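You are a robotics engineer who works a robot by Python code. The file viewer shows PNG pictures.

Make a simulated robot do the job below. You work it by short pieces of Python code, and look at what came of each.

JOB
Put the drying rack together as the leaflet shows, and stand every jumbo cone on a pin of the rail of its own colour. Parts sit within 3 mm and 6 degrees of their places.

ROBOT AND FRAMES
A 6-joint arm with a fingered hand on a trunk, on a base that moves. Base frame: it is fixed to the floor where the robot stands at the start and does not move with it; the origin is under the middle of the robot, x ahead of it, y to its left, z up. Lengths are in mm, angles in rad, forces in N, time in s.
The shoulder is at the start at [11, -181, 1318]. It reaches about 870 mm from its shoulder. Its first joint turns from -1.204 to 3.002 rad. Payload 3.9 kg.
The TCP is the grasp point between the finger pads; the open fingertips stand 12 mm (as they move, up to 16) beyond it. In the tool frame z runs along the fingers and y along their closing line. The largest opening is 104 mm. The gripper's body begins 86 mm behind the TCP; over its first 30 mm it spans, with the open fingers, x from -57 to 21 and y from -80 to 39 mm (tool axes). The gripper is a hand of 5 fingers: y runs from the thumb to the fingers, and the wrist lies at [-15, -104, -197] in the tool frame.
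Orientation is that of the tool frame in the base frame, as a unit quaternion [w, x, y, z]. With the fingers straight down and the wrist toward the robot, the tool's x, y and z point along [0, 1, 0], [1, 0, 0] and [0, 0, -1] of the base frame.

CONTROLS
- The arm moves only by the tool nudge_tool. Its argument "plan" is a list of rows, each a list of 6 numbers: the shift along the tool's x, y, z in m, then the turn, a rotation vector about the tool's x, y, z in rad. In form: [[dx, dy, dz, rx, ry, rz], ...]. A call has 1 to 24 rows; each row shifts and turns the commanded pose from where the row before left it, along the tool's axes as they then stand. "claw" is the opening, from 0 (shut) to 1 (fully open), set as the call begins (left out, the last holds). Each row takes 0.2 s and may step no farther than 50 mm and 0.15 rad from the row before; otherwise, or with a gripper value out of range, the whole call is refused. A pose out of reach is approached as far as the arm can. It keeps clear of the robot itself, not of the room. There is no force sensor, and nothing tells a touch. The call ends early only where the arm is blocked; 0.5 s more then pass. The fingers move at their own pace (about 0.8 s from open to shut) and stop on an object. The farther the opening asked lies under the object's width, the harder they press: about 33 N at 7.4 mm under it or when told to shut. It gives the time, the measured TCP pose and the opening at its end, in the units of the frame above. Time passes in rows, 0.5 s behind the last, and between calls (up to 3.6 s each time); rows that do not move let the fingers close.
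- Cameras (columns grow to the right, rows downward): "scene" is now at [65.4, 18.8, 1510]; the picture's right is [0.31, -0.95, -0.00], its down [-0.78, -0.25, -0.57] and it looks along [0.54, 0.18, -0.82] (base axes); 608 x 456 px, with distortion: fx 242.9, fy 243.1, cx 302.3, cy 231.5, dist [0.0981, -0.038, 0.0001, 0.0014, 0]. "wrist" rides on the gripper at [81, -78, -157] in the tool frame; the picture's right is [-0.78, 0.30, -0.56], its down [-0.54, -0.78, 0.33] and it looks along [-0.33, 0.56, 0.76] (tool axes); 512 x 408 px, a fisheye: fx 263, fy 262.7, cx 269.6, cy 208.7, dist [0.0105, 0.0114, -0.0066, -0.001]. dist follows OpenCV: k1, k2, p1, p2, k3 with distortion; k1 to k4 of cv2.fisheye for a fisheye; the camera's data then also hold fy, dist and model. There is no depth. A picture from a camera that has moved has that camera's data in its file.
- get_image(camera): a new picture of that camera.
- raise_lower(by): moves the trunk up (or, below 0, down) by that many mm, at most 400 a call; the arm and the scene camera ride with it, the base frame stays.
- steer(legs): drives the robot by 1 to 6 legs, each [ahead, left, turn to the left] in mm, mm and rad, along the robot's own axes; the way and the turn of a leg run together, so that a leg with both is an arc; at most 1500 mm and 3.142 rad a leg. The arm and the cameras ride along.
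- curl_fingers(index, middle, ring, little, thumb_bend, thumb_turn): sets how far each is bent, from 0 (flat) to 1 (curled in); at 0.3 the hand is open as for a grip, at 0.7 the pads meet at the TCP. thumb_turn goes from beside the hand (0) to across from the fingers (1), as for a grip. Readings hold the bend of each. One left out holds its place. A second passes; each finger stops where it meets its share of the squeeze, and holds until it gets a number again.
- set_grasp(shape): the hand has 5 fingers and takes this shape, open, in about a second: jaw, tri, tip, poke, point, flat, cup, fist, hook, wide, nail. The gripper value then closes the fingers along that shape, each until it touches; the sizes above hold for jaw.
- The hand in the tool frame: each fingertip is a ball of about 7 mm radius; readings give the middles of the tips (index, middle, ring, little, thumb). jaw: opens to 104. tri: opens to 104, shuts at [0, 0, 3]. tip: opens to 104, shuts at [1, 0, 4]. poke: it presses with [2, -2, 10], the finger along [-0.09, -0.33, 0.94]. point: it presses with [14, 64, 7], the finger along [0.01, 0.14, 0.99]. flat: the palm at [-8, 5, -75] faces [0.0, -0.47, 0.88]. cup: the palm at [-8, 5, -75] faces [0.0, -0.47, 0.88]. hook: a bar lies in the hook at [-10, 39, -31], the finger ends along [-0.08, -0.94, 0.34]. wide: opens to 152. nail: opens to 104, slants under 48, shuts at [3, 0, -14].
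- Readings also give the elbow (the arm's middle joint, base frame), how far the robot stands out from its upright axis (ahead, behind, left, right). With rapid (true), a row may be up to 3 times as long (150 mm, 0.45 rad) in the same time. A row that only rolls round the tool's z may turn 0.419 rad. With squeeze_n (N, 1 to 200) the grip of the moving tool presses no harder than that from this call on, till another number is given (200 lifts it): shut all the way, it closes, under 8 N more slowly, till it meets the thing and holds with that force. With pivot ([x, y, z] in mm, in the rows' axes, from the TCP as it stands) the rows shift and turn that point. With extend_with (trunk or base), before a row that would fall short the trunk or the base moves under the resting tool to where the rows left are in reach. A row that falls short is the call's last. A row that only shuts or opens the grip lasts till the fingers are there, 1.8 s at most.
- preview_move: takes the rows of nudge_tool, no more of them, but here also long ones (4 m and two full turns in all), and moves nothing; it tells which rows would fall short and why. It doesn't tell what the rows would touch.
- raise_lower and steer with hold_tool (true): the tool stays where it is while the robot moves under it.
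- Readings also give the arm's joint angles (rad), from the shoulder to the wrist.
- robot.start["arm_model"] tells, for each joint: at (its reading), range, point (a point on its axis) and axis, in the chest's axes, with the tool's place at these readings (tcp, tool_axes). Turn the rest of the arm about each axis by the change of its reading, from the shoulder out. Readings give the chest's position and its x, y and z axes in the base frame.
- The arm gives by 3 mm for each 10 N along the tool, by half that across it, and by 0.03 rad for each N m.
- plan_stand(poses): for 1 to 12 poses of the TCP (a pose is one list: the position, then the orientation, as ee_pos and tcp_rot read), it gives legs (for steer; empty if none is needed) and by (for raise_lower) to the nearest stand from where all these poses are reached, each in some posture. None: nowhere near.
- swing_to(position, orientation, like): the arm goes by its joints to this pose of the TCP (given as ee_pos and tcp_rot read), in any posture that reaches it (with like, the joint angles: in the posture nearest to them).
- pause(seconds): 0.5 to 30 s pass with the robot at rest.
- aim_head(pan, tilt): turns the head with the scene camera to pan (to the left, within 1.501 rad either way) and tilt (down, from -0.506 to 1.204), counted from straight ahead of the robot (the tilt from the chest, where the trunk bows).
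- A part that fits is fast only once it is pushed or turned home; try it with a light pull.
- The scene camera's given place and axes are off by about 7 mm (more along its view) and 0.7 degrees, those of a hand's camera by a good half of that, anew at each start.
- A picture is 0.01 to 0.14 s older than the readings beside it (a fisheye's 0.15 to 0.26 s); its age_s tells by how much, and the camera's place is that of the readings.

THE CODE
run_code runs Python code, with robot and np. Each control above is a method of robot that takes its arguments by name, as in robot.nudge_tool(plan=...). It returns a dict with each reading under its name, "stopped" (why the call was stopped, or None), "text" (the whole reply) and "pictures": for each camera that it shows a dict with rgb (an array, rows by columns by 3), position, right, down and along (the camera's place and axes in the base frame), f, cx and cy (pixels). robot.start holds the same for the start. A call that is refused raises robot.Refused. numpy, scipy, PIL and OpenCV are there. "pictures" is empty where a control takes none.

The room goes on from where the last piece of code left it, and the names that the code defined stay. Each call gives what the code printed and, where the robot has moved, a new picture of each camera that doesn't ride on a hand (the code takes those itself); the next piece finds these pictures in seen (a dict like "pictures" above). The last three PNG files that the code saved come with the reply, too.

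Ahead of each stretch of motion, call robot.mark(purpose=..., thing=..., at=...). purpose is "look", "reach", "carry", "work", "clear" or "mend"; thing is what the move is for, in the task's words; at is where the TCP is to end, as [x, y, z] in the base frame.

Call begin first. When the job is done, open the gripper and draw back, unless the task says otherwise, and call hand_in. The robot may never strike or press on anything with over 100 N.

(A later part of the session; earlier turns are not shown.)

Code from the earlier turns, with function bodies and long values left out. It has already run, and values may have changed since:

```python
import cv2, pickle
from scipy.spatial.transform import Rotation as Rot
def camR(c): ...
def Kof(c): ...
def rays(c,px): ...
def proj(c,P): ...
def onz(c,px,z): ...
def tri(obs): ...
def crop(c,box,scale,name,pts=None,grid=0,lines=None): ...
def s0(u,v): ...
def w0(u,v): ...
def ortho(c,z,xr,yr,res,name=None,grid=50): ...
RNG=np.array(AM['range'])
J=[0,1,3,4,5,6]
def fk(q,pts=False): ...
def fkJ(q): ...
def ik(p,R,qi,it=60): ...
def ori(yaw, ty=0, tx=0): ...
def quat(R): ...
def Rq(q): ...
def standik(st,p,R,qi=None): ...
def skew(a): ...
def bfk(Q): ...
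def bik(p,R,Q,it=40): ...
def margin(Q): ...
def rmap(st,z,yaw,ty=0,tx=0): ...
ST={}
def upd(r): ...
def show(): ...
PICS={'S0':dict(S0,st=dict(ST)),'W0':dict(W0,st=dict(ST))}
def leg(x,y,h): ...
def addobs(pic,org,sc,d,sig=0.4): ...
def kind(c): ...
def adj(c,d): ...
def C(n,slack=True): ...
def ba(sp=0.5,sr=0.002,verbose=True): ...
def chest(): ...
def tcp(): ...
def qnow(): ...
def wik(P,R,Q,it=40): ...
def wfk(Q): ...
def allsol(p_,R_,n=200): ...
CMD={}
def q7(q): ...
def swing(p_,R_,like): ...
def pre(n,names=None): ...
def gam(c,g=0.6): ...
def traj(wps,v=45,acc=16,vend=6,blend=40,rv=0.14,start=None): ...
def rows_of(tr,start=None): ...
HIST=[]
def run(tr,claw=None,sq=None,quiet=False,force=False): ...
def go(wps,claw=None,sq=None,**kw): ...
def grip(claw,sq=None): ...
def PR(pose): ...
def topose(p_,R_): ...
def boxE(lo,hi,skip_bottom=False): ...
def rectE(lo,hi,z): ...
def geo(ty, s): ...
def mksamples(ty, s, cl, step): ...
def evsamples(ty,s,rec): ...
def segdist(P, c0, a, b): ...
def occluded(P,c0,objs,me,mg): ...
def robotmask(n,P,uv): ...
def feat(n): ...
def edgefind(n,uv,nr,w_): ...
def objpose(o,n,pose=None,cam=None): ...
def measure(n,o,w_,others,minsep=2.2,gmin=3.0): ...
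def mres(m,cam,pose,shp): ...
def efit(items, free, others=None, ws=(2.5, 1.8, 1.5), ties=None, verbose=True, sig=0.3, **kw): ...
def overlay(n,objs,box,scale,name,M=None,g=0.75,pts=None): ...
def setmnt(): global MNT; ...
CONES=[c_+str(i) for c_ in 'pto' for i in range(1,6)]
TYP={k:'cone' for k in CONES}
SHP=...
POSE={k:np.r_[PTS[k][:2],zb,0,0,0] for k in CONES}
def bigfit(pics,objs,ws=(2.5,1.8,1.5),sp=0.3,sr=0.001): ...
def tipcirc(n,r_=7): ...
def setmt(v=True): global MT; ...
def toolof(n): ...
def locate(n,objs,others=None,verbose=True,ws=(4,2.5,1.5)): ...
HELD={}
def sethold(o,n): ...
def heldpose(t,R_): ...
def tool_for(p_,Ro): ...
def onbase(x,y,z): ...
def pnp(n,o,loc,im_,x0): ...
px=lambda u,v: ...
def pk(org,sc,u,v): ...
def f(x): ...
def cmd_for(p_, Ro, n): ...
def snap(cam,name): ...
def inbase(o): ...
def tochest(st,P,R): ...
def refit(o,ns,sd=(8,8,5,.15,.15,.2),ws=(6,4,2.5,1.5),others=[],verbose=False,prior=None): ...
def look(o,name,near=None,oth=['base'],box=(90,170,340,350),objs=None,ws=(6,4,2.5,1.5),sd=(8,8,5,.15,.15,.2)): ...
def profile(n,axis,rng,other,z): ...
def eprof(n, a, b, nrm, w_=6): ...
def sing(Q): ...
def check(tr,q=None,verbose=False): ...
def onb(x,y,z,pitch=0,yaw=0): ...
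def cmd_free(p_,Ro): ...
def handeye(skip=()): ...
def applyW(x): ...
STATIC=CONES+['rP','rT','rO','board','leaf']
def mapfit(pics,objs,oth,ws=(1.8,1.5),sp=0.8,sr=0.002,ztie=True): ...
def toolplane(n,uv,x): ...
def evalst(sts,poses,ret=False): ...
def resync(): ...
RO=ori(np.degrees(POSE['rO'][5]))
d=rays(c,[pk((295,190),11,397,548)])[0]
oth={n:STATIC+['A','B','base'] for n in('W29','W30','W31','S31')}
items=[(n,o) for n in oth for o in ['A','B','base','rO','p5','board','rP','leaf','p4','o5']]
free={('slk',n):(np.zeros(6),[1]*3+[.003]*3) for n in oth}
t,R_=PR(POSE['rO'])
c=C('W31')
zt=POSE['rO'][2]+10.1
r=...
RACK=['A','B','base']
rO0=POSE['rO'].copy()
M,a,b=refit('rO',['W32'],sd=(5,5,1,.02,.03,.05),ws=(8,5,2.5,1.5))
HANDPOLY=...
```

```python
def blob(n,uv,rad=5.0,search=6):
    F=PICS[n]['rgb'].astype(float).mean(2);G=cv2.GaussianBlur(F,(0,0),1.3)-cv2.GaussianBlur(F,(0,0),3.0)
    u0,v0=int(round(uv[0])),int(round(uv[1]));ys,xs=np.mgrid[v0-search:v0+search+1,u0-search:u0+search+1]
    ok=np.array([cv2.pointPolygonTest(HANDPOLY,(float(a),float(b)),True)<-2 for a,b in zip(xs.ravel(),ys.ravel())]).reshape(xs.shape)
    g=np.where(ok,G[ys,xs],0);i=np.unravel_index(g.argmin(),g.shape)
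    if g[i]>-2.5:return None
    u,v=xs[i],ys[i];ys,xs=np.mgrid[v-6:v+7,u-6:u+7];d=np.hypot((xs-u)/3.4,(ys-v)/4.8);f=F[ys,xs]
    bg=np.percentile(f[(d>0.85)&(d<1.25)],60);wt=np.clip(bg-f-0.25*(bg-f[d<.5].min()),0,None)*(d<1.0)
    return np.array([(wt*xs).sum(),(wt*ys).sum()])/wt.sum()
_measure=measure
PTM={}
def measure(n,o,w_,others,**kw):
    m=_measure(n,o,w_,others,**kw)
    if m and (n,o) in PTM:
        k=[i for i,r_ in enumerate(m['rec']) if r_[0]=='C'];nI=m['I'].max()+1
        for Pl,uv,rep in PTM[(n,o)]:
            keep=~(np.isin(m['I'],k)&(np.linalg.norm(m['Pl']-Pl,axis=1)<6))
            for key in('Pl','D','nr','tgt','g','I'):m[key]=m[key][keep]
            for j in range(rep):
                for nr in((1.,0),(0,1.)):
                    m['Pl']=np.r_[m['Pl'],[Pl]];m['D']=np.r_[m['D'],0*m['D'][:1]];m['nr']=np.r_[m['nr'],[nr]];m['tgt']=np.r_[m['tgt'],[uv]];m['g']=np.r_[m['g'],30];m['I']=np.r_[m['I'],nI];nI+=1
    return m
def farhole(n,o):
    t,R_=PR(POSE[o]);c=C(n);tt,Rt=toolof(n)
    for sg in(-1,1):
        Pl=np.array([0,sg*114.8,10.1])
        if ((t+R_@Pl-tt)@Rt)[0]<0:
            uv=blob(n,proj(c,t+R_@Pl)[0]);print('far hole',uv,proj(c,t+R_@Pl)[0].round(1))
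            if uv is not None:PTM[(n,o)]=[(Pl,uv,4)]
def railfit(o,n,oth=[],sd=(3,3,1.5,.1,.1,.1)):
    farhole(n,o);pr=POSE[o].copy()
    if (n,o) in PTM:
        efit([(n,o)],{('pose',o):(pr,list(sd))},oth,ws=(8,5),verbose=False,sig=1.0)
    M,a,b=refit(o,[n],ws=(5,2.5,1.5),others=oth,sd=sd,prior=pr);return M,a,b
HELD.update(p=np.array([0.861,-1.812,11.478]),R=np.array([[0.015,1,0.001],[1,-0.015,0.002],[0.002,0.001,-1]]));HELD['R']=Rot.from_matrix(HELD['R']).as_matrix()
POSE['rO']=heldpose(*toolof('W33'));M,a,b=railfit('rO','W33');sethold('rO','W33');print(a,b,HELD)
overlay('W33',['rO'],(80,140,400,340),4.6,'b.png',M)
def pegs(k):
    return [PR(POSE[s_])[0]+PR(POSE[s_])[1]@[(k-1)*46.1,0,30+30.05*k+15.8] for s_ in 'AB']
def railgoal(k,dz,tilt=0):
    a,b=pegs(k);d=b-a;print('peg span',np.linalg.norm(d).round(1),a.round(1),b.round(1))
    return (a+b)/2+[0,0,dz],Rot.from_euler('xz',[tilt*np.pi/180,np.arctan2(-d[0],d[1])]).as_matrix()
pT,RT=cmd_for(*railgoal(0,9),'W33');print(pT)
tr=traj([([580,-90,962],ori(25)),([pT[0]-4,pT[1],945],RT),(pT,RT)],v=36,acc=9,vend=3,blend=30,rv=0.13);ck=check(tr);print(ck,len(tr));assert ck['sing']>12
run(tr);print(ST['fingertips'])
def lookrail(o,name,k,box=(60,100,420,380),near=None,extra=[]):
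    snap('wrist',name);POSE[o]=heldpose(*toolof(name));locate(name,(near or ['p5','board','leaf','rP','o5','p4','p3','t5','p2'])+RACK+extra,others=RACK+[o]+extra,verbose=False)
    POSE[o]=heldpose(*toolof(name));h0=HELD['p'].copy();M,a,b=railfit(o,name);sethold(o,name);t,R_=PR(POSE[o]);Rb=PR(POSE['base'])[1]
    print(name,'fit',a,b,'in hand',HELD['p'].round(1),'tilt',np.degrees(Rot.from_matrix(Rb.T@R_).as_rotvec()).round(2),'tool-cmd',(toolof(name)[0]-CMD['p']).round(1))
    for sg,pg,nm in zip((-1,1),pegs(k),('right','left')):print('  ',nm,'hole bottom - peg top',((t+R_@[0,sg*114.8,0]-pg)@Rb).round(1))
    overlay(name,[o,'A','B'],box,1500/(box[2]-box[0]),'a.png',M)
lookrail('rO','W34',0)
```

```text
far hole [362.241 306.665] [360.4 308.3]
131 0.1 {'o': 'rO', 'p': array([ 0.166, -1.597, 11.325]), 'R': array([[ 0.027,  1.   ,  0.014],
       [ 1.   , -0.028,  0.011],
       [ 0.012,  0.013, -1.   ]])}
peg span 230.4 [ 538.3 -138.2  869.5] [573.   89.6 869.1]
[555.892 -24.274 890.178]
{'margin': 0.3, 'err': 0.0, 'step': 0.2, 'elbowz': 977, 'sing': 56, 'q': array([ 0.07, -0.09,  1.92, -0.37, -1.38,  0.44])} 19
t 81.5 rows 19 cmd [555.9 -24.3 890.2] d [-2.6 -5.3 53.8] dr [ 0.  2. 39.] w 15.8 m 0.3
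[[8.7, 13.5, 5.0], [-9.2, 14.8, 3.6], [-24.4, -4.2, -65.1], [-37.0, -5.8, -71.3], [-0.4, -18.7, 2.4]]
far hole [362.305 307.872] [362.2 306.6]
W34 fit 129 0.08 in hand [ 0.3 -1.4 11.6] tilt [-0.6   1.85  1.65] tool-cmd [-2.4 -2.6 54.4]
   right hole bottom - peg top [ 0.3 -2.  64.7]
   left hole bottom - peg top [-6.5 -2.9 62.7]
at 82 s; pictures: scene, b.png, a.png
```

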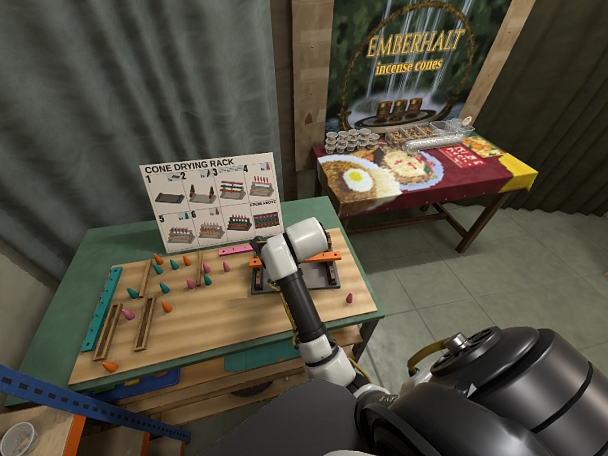

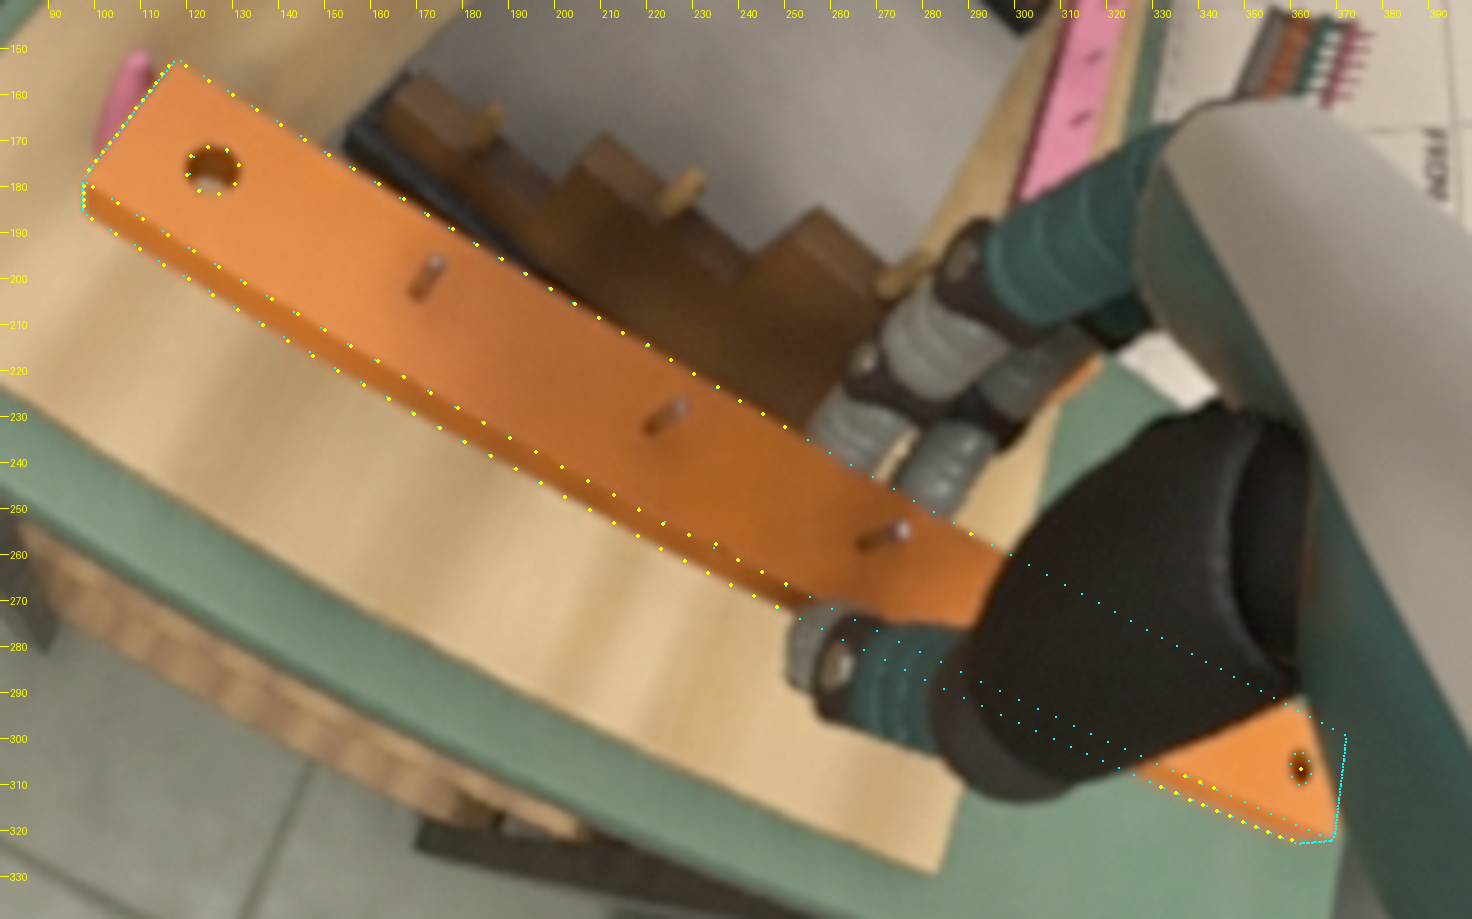

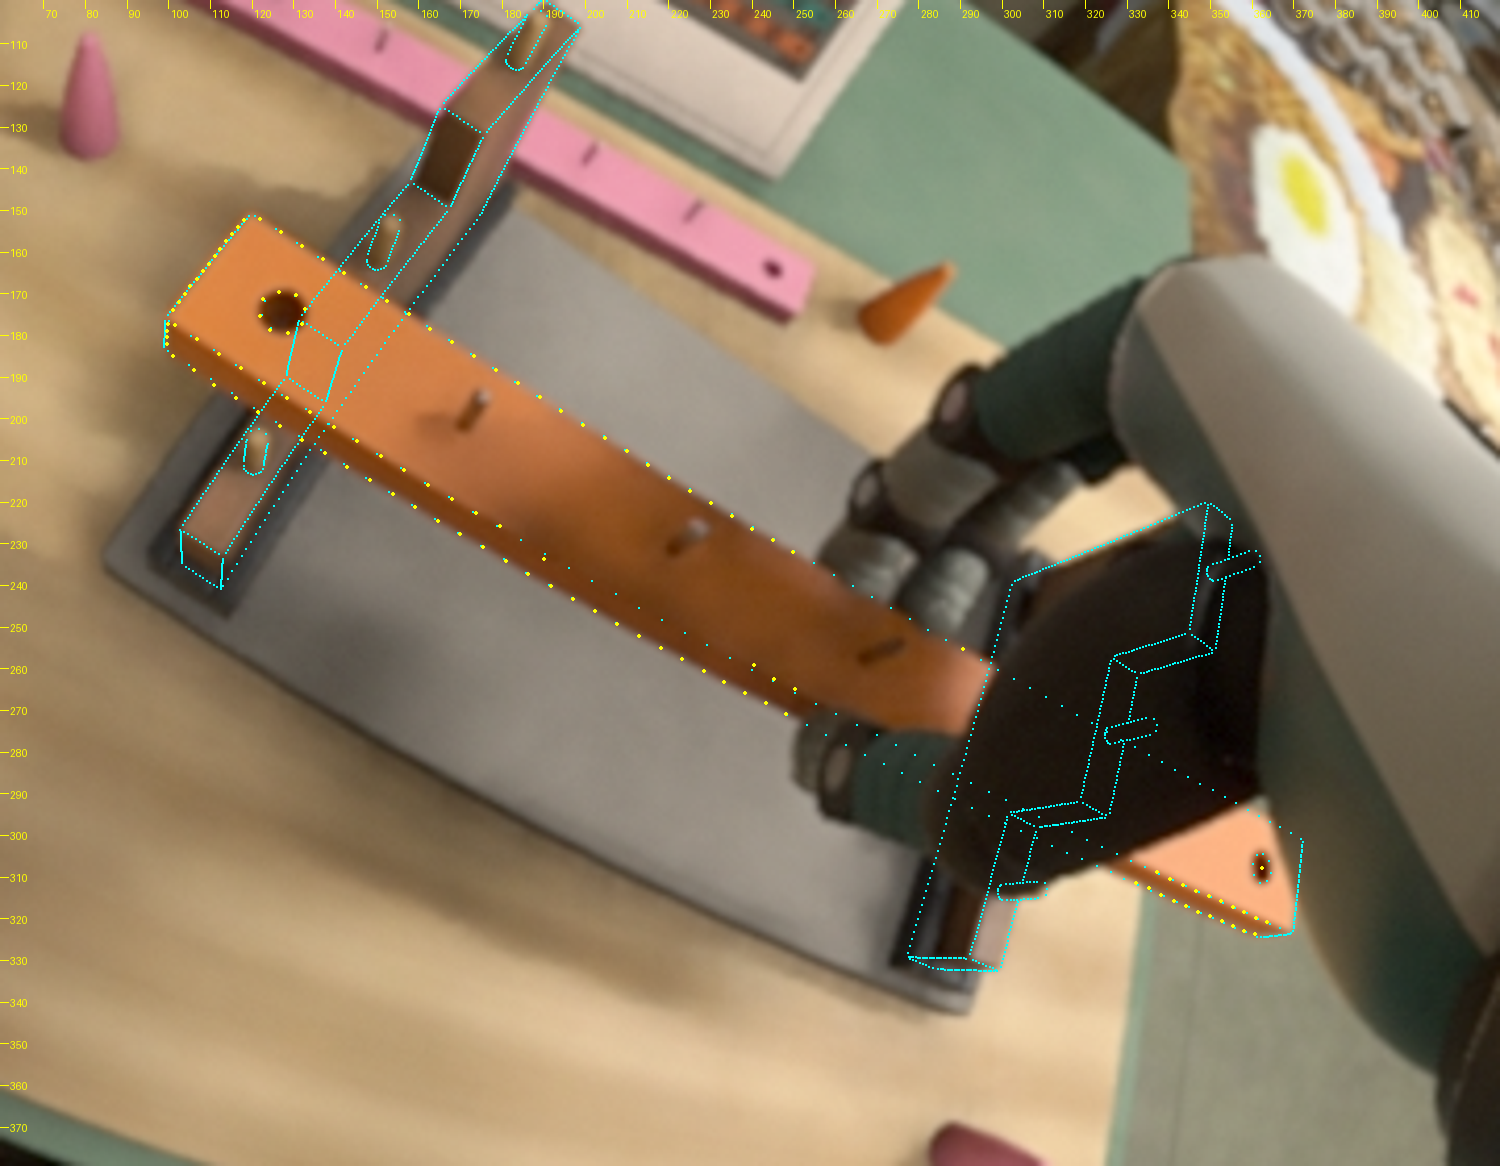

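```python
show();print(ST.get('elbow'),{k:v for k,v in ST.items() if k not in robot.start})
print([p_.round() for p_,_ in tr[-8:]])
goal=(pT,RT);resync()
tr2=traj([goal],v=20);print(robot.preview_move(plan=rows_of(tr2))['text'])
```

```text
t 81.5 tcp [553.3, -29.6, 944.0] q [-0.002, 0.756, 0.655, 0.008] w 15.8 base [52.1, 81.0, 0.321] chest [28.0, 67.1, 1303.6] J [ 0.136 -0.072  2.054 -0.328 -1.569  0.349]
[181.2, -45.5, 982.0] {'taken': '', "joints allow a turn about the tool's z of": [0.175, -2.094], 'cut short': 'leg 1', 'out of reach, approached as far as the arm can': "row 16 (row 16: the arm would meet the robot's body; short by 19.0 mm and 0.035 rad)"}
[array([571., -68., 956.]), array([565., -55., 953.]), array([559., -41., 949.]), array([554., -29., 943.]), array([553., -24., 925.]), array([555., -24., 905.]), array([556., -24., 893.]), array([556., -24., 890.])]
would fall short: row 2, 3, 4 (row 2: the arm would meet the robot's body; short by 12.0 mm and 0.017 rad; the last pose is in reach with the trunk moved by -100.0 mm; with extend_with the robot looks for a place from which the rows are in reach)
fingertips at the last pose, as now bent (base frame): [[572.0, -18.0, 885.0], [570.0, -36.0, 885.0], [547.0, -49.0, 955.0], [543.0, -61.0, 960.0], [538.0, -21.0, 886.0]]
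at 82 s; pictures: scene
```

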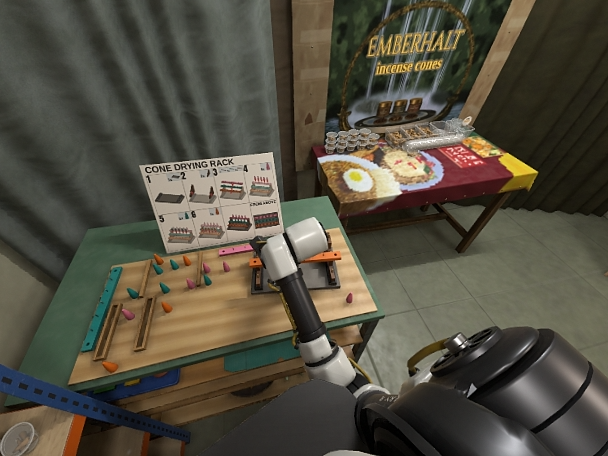

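```python
for k in list(ST):
    if k not in robot.start: del ST[k]
def prev_q(qs):
    p_,R_,_=wfk(qs);return robot.preview_move(plan=rows_of(list(zip(p_,R_))))['text']
import re
qn=qnow()
for j1 in(-0.2,0.0,0.15,0.3,0.45,0.6,0.8,1.0):
    j2s=np.linspace(0.35,-0.38,20);qs=[qn*(1-u)+u*np.array([j1,0.4,1.7,0,-1.4,0]) for u in(.25,.5,.75,1)]+[np.array([j1,j2,1.7,0,-1.4,0]) for j2 in j2s]
    tx=prev_q(qs).split('\n')[0];m=re.search(r'row (\d+)',tx)
    print(j1,None if not m else round(j2s[int(m.group(1))-5],2),tx[:20],tx[tx.find('('):][:70])
```

```text
-0.2 0.0 would fall short: ro (row 14: the arm would meet the robot's body; short by 8.0 mm and 0.01
0.0 -0.03 would fall short: ro (row 15: the arm would meet the robot's body; short by 19.0 mm and 0.0
0.15 -0.19 would fall short: ro (row 19: the arm would meet the robot's body; short by 15.0 mm and 0.0
0.3 -0.19 would fall short: ro (row 19: the arm would meet the robot's body; short by 19.0 mm and 0.0
0.45 -0.23 would fall short: ro (row 20: the arm would meet the robot's body; short by 16.0 mm and 0.0
0.6 -0.26 would fall short: ro (row 21: the arm would meet the robot's body; short by 13.0 mm and 0.0
0.8 -0.3 would fall short: ro (row 22: the arm would meet the robot's body; short by 4.0 mm and 0.0 
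1.0 -0.38 would fall short: ro (row 24: the arm would meet the robot's body; short by 23.0 mm and 0.0
at 82 s; pictures: scene
```

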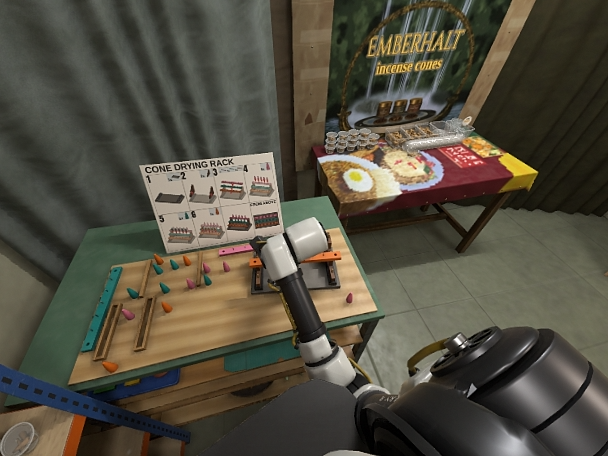

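```python
def margin(Q):
    Q=np.array(Q).reshape(-1,6);m=np.minimum(Q-RNG[J,0]-np.array([0,0,0.3,0,0,0]),RNG[J,1]-Q).min(1)
    return np.minimum(m,Q[:,1]-np.interp(Q[:,0],[-0.2,0,0.15,0.3,0.6,0.8,1.0,1.2],[0.05,0.02,-0.07,-0.14,-0.22,-0.28,-0.34,-0.38]))
def upd(r):
    for k,v in r.items():
        if k in robot.start and k not in('pictures','text'): ST[k]=v
        elif k not in('pictures','text','taken',"joints allow a turn about the tool's z of"): print('NOTE',k,v)
    if r.get('stopped'): print('STOPPED',r['stopped'])
    return r
def run(tr,claw=None,sq=None,quiet=False,force=False):
    ck=check(tr)
    if (ck['err']>3 or ck['sing']<10) and not force: raise Exception('unreachable '+str(ck))
    k=int(np.ceil(len(tr)/24));tx=robot.preview_move(plan=rows_of(tr[::-1][::k][::-1]))['text']
    if 'every row is in reach' not in tx and not force: raise Exception(tx+str(ck))
    for i in range(0,len(tr),24):
        part=tr[i:i+24];kw={}
        if claw is not None and i==0:kw['claw']=float(claw)
        if sq is not None and i==0:kw['squeeze_n']=sq
        r=upd(robot.nudge_tool(plan=rows_of(part),**kw))
        if r['stopped'] or any('reach' in k_ for k_ in r):
            print(r['text']);resync();raise Exception('move ended short')
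        CMD['p'],CMD['R']=part[-1]
    p_,R_=tcp();dr=Rot.from_matrix(R_@CMD['R'].T).as_rotvec();HIST.append((CMD['p'].copy(),p_-CMD['p'],dr))
    if not quiet:print('t %.1f'%ST['time'],'rows',len(tr),'cmd',CMD['p'].round(1),'d',(p_-CMD['p']).round(1),'dr',(dr*1e3).round(0),'w',ST['grip_width'],'m',ck['margin'])
    return r
r=upd(robot.steer(legs=[leg(52,185,0.32)],hold_tool=True));show()
CMD['p'],CMD['R']=toolof('W34');print(tcp()[0]-CMD['p']);resync()
pT,RT=tool_for(*railgoal(0,9))
go([(pT+[0,0,15],RT),(pT,RT)],v=20,acc=8,vend=3,blend=8);print(ST['fingertips'])
lookrail('rO','W35',0)
```

```text
t 84.2 tcp [552.6, -27.5, 944.4] q [-0.002, 0.756, 0.655, 0.008] w 15.8 base [50.8, 183.0, 0.319] chest [28.2, 171.4, 1304.1] J [-0.049  0.468  2.159  0.11  -1.52   0.66 ]
[-0.878 -0.667 -0.17 ]
peg span 230.4 [ 538.3 -138.2  869.5] [573.   89.6 869.1]
t 85.7 rows 5 cmd [556.5 -25.  889.9] d [ 2.1  0.  -0. ] dr [1. 3. 4.] w 16.1 m 0.34
[[9.3, 14.8, 4.0], [-7.5, 14.8, 2.6], [-24.4, -4.2, -65.1], [-37.0, -5.8, -71.3], [-1.5, -19.8, 2.8]]
far hole [364.299 303.778] [362.3 307.8]
W35 fit 132 0.12 in hand [-0.2 -1.6 11.3] tilt [-0.69 -0.04  2.27] tool-cmd [ 0.8  2.  -0.8]
   right hole bottom - peg top [5.  2.  9.6]
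   left hole bottom - peg top [-4.3  1.   7.3]
at 86 s; pictures: scene, a.png
```

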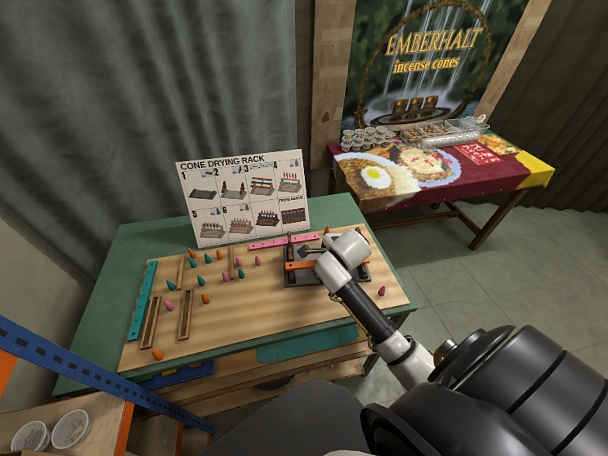

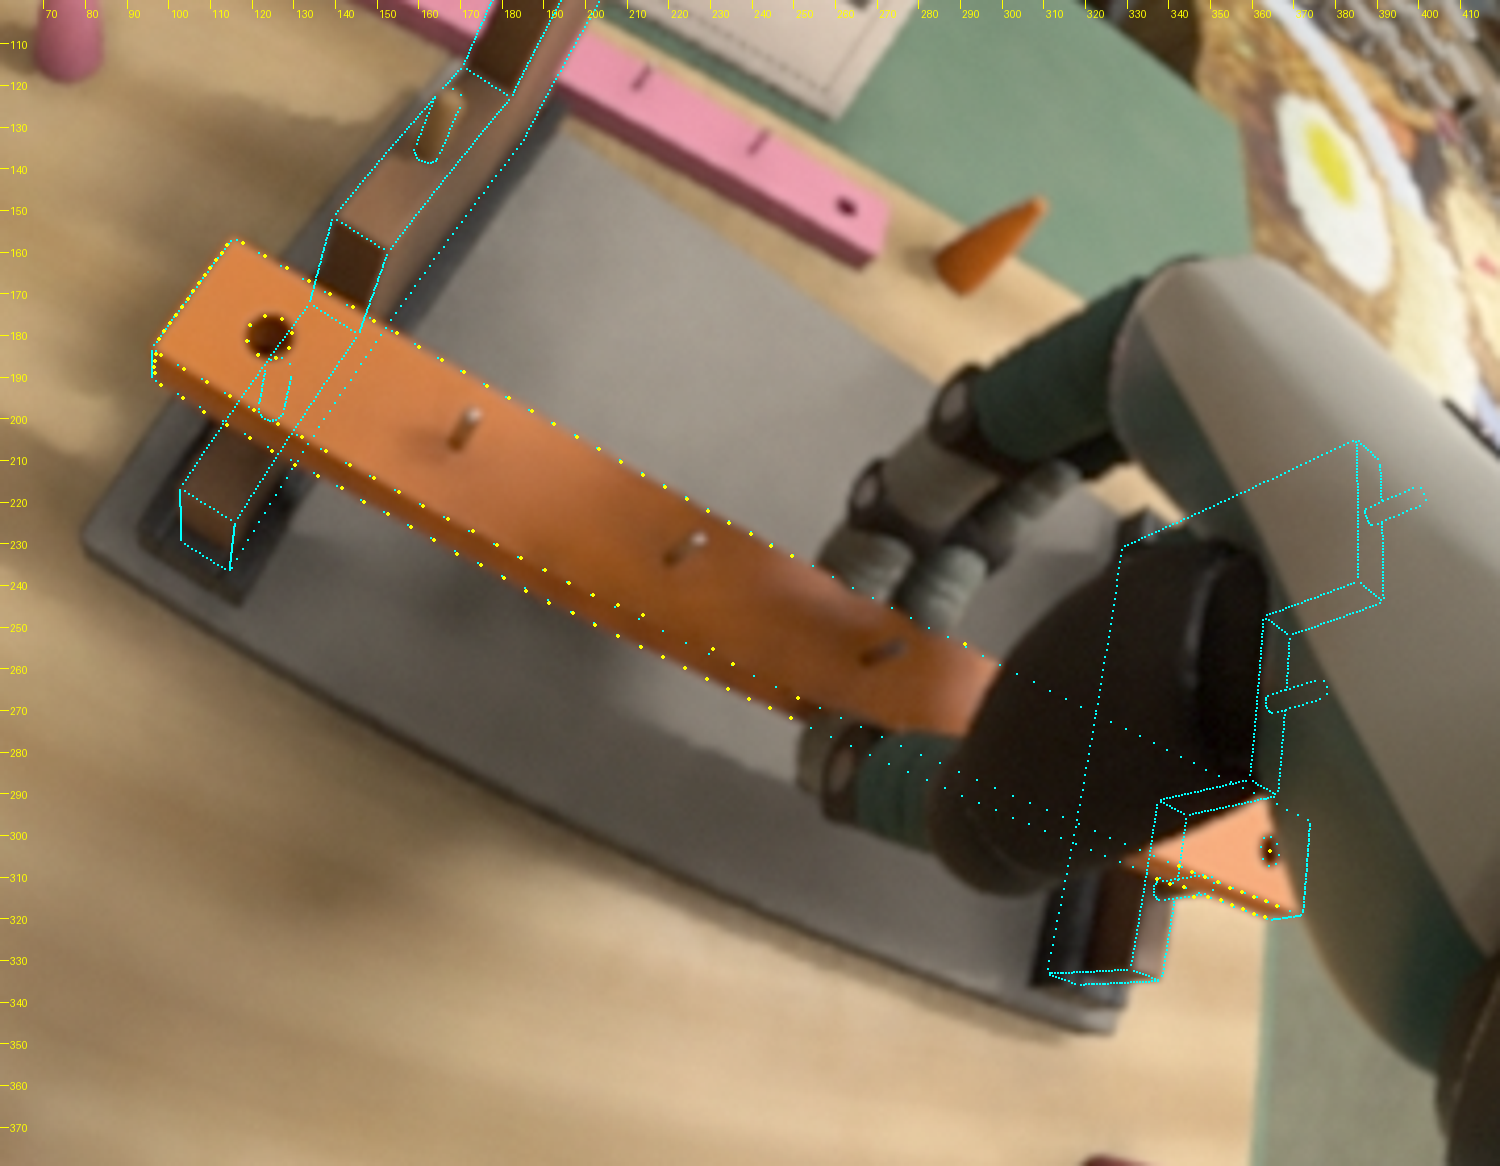

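```python
pT,RT=cmd_for(*railgoal(0,2.5,-0.5),'W35')
go([(pT,RT)],v=4,acc=3,vend=1.5,rv=0.02);print(ST['fingertips'])
lookrail('rO','W36',0)
```

```text
peg span 230.4 [ 538.3 -138.2  869.5] [573.   89.6 869.1]
t 86.8 rows 3 cmd [555.9 -26.6 883.9] d [ 0.6 -0.6 -0.7] dr [2. 3. 2.] w 16.1 m 0.32
[[9.3, 14.8, 4.0], [-7.5, 14.8, 2.6], [-24.4, -4.2, -65.1], [-37.0, -5.8, -71.3], [-1.5, -19.8, 2.8]]
far hole [363.762 305.052] [364.3 303.8]
W36 fit 137 0.13 in hand [-0.1 -1.6 11.2] tilt [ 0.08 -0.05 -0.49] tool-cmd [0. 1. 0.]
   right hole bottom - peg top [-1.6 -0.6  3. ]
   left hole bottom - peg top [ 0.2 -1.4  3.8]
at 87 s; pictures: scene, a.png
```

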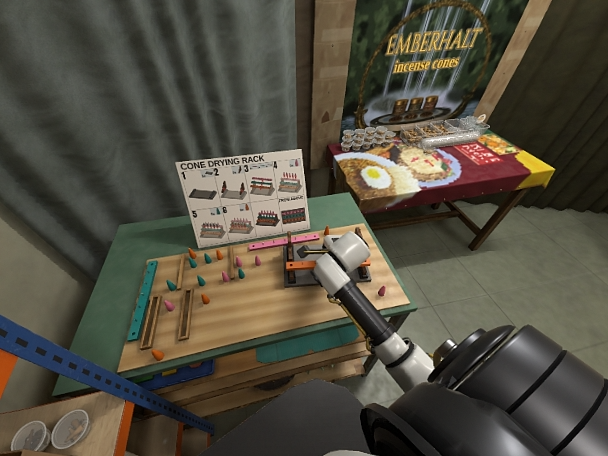

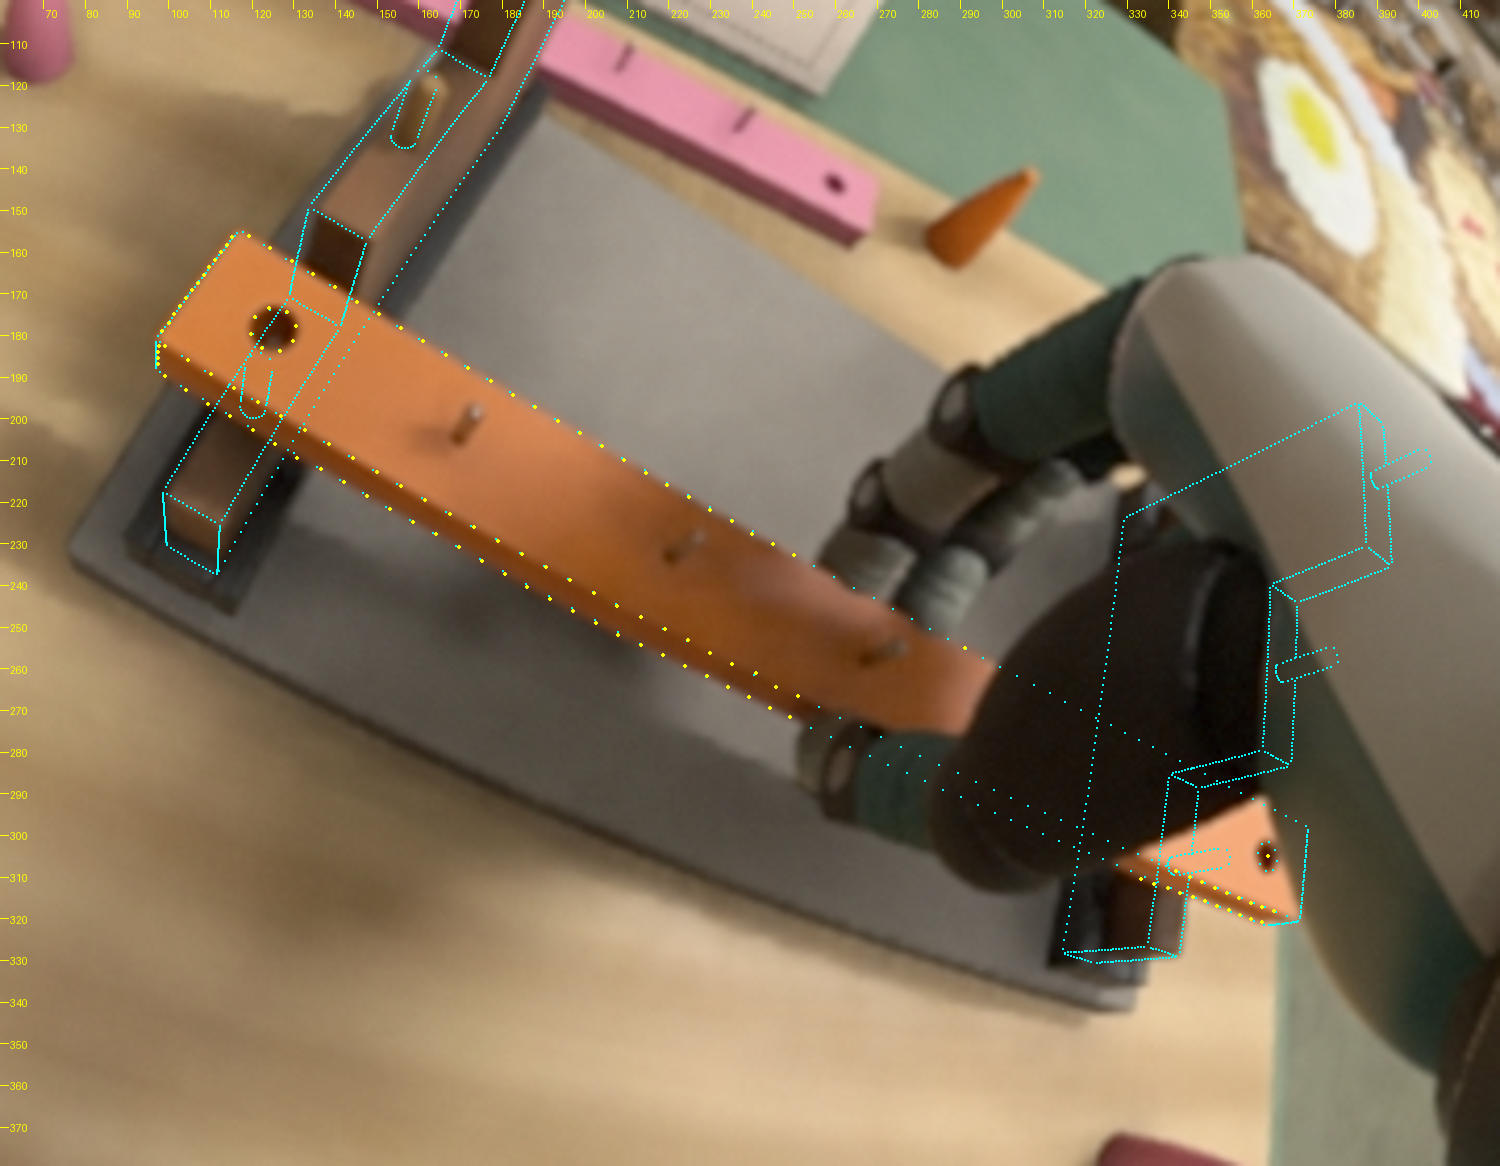

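```python
RP={}
def rackfit(ns,oth,extra=(),stat=('board','leaf','rP','o5','p5','p4'),verbose=True):
    items=[(n,o) for n in ns for o in list(RACK)+list(stat)+list(extra)]
    free={('slk',n):(np.zeros(6),[1]*3+[.003]*3) for n in ns}
    for o in('A','B'):free[('pose',o)]=(POSE[o].copy(),[.5,.5,.3,.02,.002,.004])
    free[('pose','base')]=(POSE['base'].copy(),[1,1,.1,1e-5,1e-5,.005])
    M,sd=efit(items,free,oth,ws=(2.2,1.4),verbose=False)
    if verbose:print('base',POSE['base'].round(3),'A',inbase('A'),'B',inbase('B'))
    return M
def frozen(o,n,key):
    TYP[key]=TYP[o];POSE[key]=heldpose(*toolof(n));return key
oth={n:RACK+[frozen('rO',n,'x'+n)] for n in('W33','W34','W35','W36')}
M=rackfit(list(oth),oth)
POSE['rO']=heldpose(*toolof('W36'));railfit('rO','W36');sethold('rO','W36');t,R_=PR(POSE['rO']);Rb=PR(POSE['base'])[1]
for sg,pg,nm in zip((-1,1),pegs(0),('right','left')):print('  ',nm,'hole bottom - peg top',((t+R_@[0,sg*114.8,0]-pg)@Rb).round(1))
overlay('W36',['A','B','base'],(60,80,380,360),4.6,'b.png',M)
```

```text
base [601.064 -31.557 809.999  -0.      0.     -0.151] A [  -0.21 -114.16   13.9     0.63    0.18    0.55] B [ -0.12 115.12  13.34   0.39   0.08   0.33]
far hole [363.762 305.052] [363.7 305.2]
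   right hole bottom - peg top [-1.6 -0.1  2.9]
   left hole bottom - peg top [ 0.4 -0.1  3.6]
at 87 s; pictures: b.png
```

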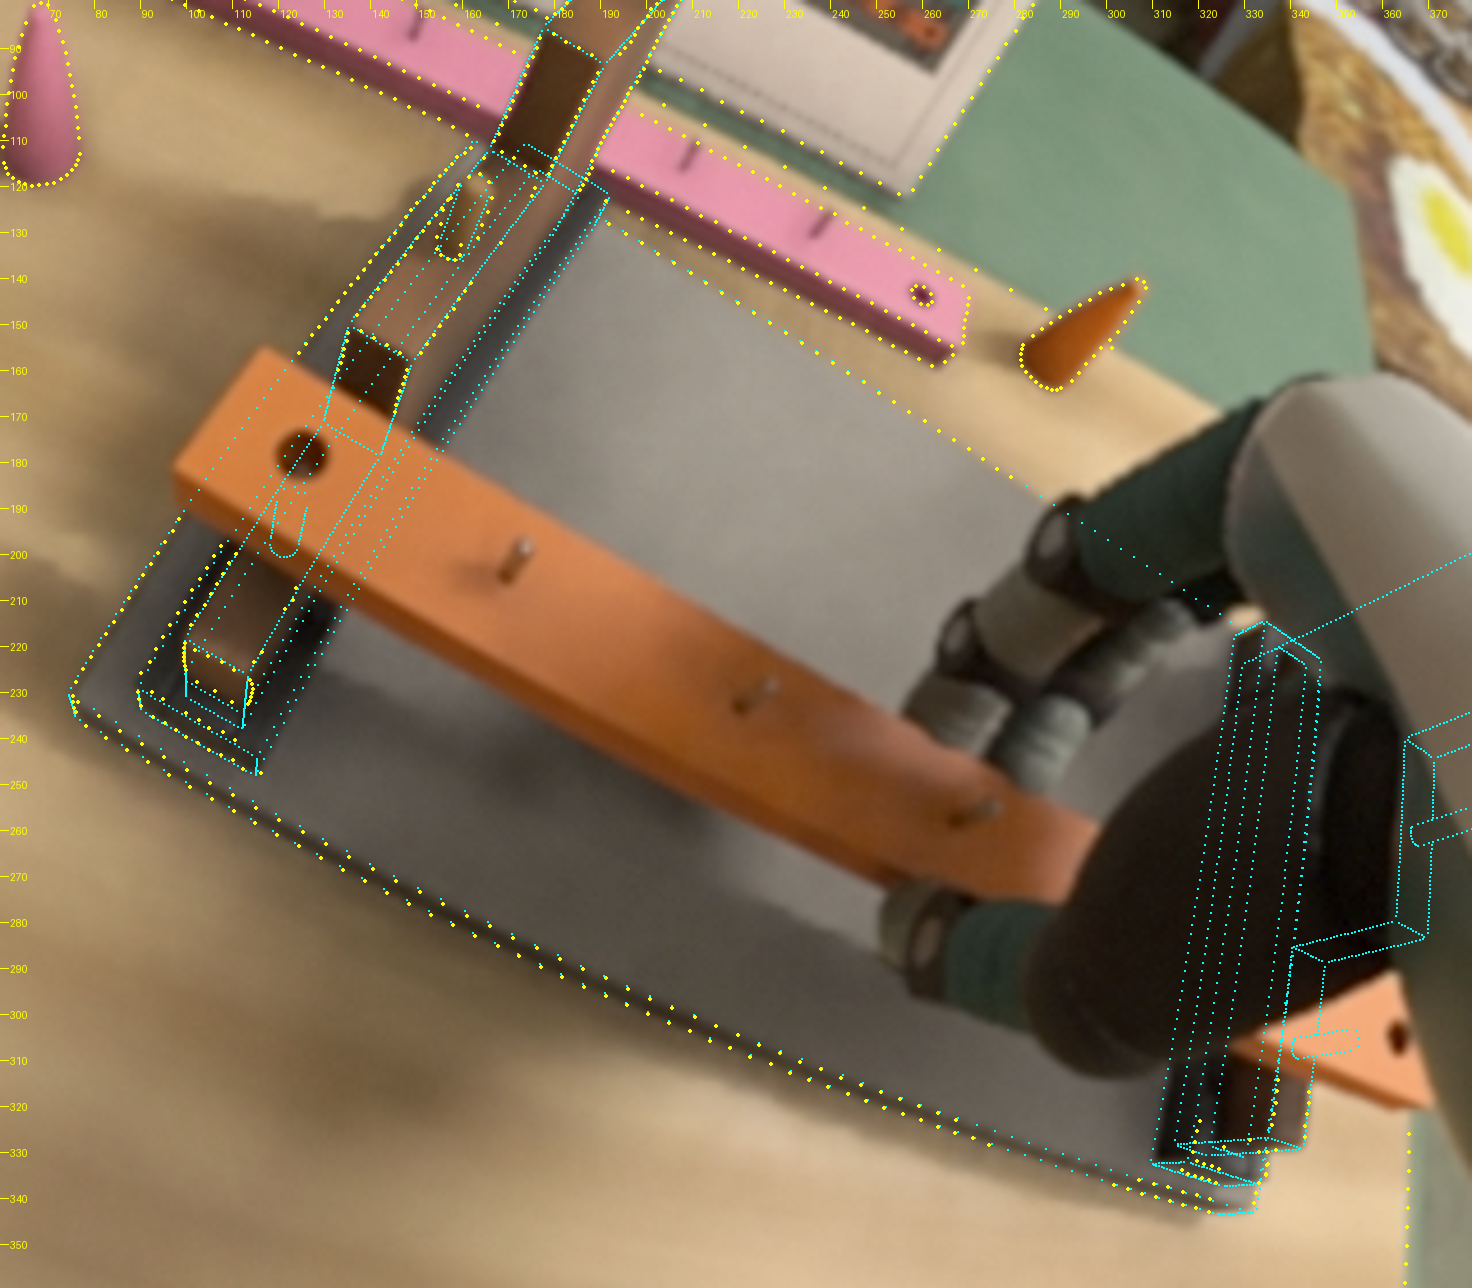

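```python
pT,RT=cmd_for(*railgoal(0,1.5,0),'W36');print(pT-CMD['p'])
go([(pT,RT),(pT-[0,0,7.5],RT)],v=2,acc=1.5,vend=2,rv=0.01,blend=0.3);print(ST['fingertips'])
lookrail('rO','W37',0)
```

```text
peg span 229.6 [ 538.1 -138.4  869.8] [572.7  88.6 869.2]
[ 0.628  0.018 -1.723]
t 88.2 rows 5 cmd [556.6 -26.5 874.7] d [ 0.3 -0.8 -1. ] dr [ 3.  3. -5.] w 15.3 m 0.31
[[9.3, 14.8, 4.0], [-8.2, 15.1, 3.3], [-24.4, -4.2, -65.1], [-37.0, -5.8, -71.3], [-1.5, -19.8, 2.8]]
far hole [357.301 305.361] [363.7 305.2]
W37 fit 141 0.13 in hand [ 0.4 -1.8 11.4] tilt [3.88 0.22 0.02] tool-cmd [0.4 1.2 0.8]
   right hole bottom - peg top [  0.4   0.9 -13.5]
   left hole bottom - peg top [0.3 0.3 2.7]
at 88 s; pictures: scene, a.png
```

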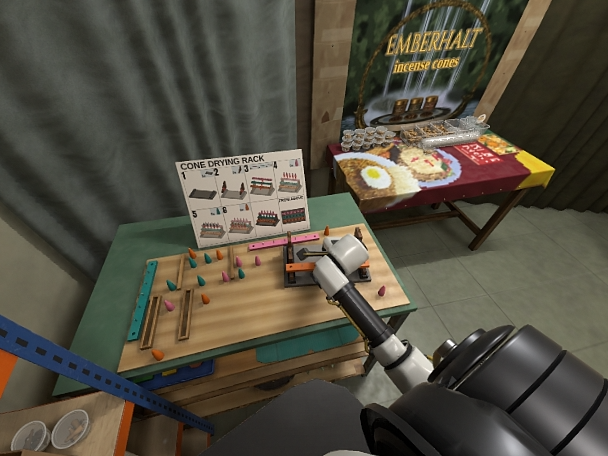

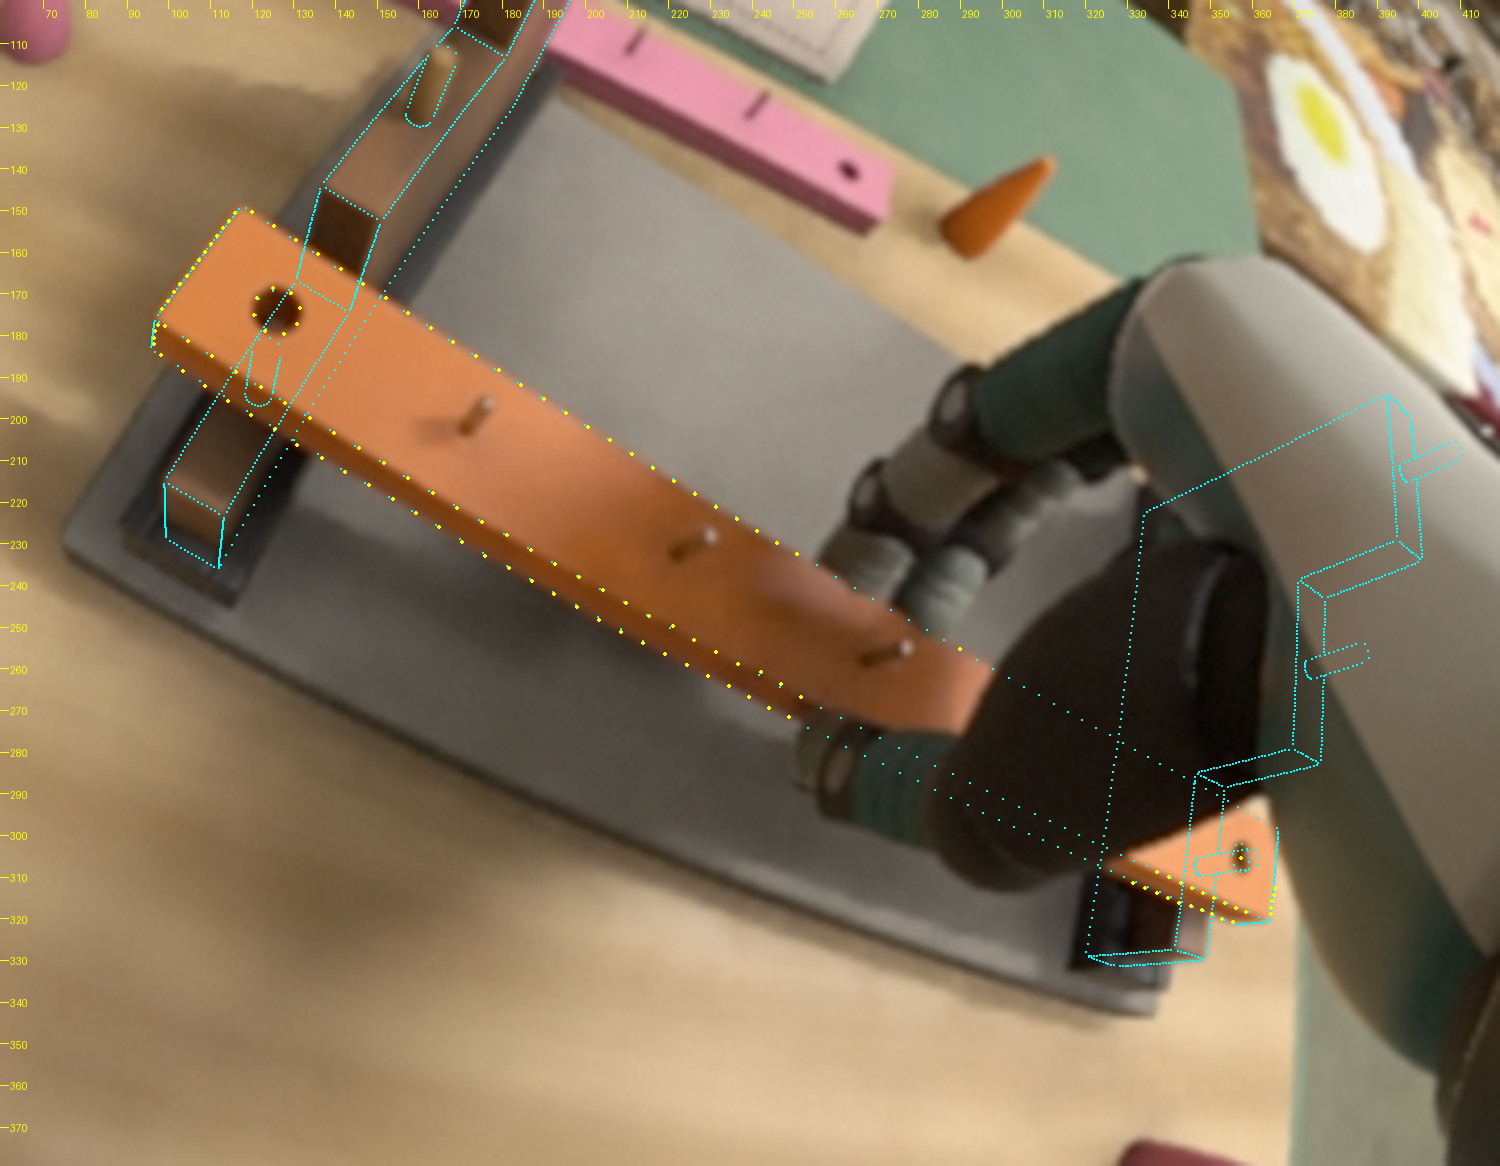

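```python
def about(p_,R_,c_,ang,d=(0,0,0)):
    Rz=Rot.from_euler('z',ang).as_matrix();return c_+Rz@(p_-c_)+np.array(d,float),Rz@R_
ex,ey=PR(POSE['base'])[1][:,:2].T
cR=pegs(0)[0];p0_,R0_=CMD['p'].copy(),CMD['R'].copy()
tr=[about(p0_,R0_,cR,a/230,dy*ey+[0,0,dz]) for a,dy,dz in((1,-0.2,-0.3),(2,-0.4,-0.6),(3,-0.6,-1),(3.5,-0.6,-2),(3,-0.6,-3.5),(2.5,-0.5,-5))]
run(tr);print(ST['fingertips'])
lookrail('rO','W38',0)
```

```text
t 89.6 rows 6 cmd [555.3 -26.8 869.7] d [ 0.1 -1.3 -1.7] dr [3. 3. 5.] w 15.2 m 0.31
[[9.2, 14.7, 5.4], [-8.6, 14.5, 3.3], [-24.4, -4.2, -65.1], [-37.0, -5.8, -71.3], [-0.3, -19.2, 4.0]]
far hole [363.596 307.066] [357.3 305.5]
W38 fit 137 0.19 in hand [-0.4 -2.4 10.6] tilt [0.36 0.86 0.23] tool-cmd [-0.1  1.3  1. ]
   right hole bottom - peg top [ -1.6  -0.8 -10.5]
   left hole bottom - peg top [-2.5 -0.8 -8.4]
at 90 s; pictures: scene, a.png
```

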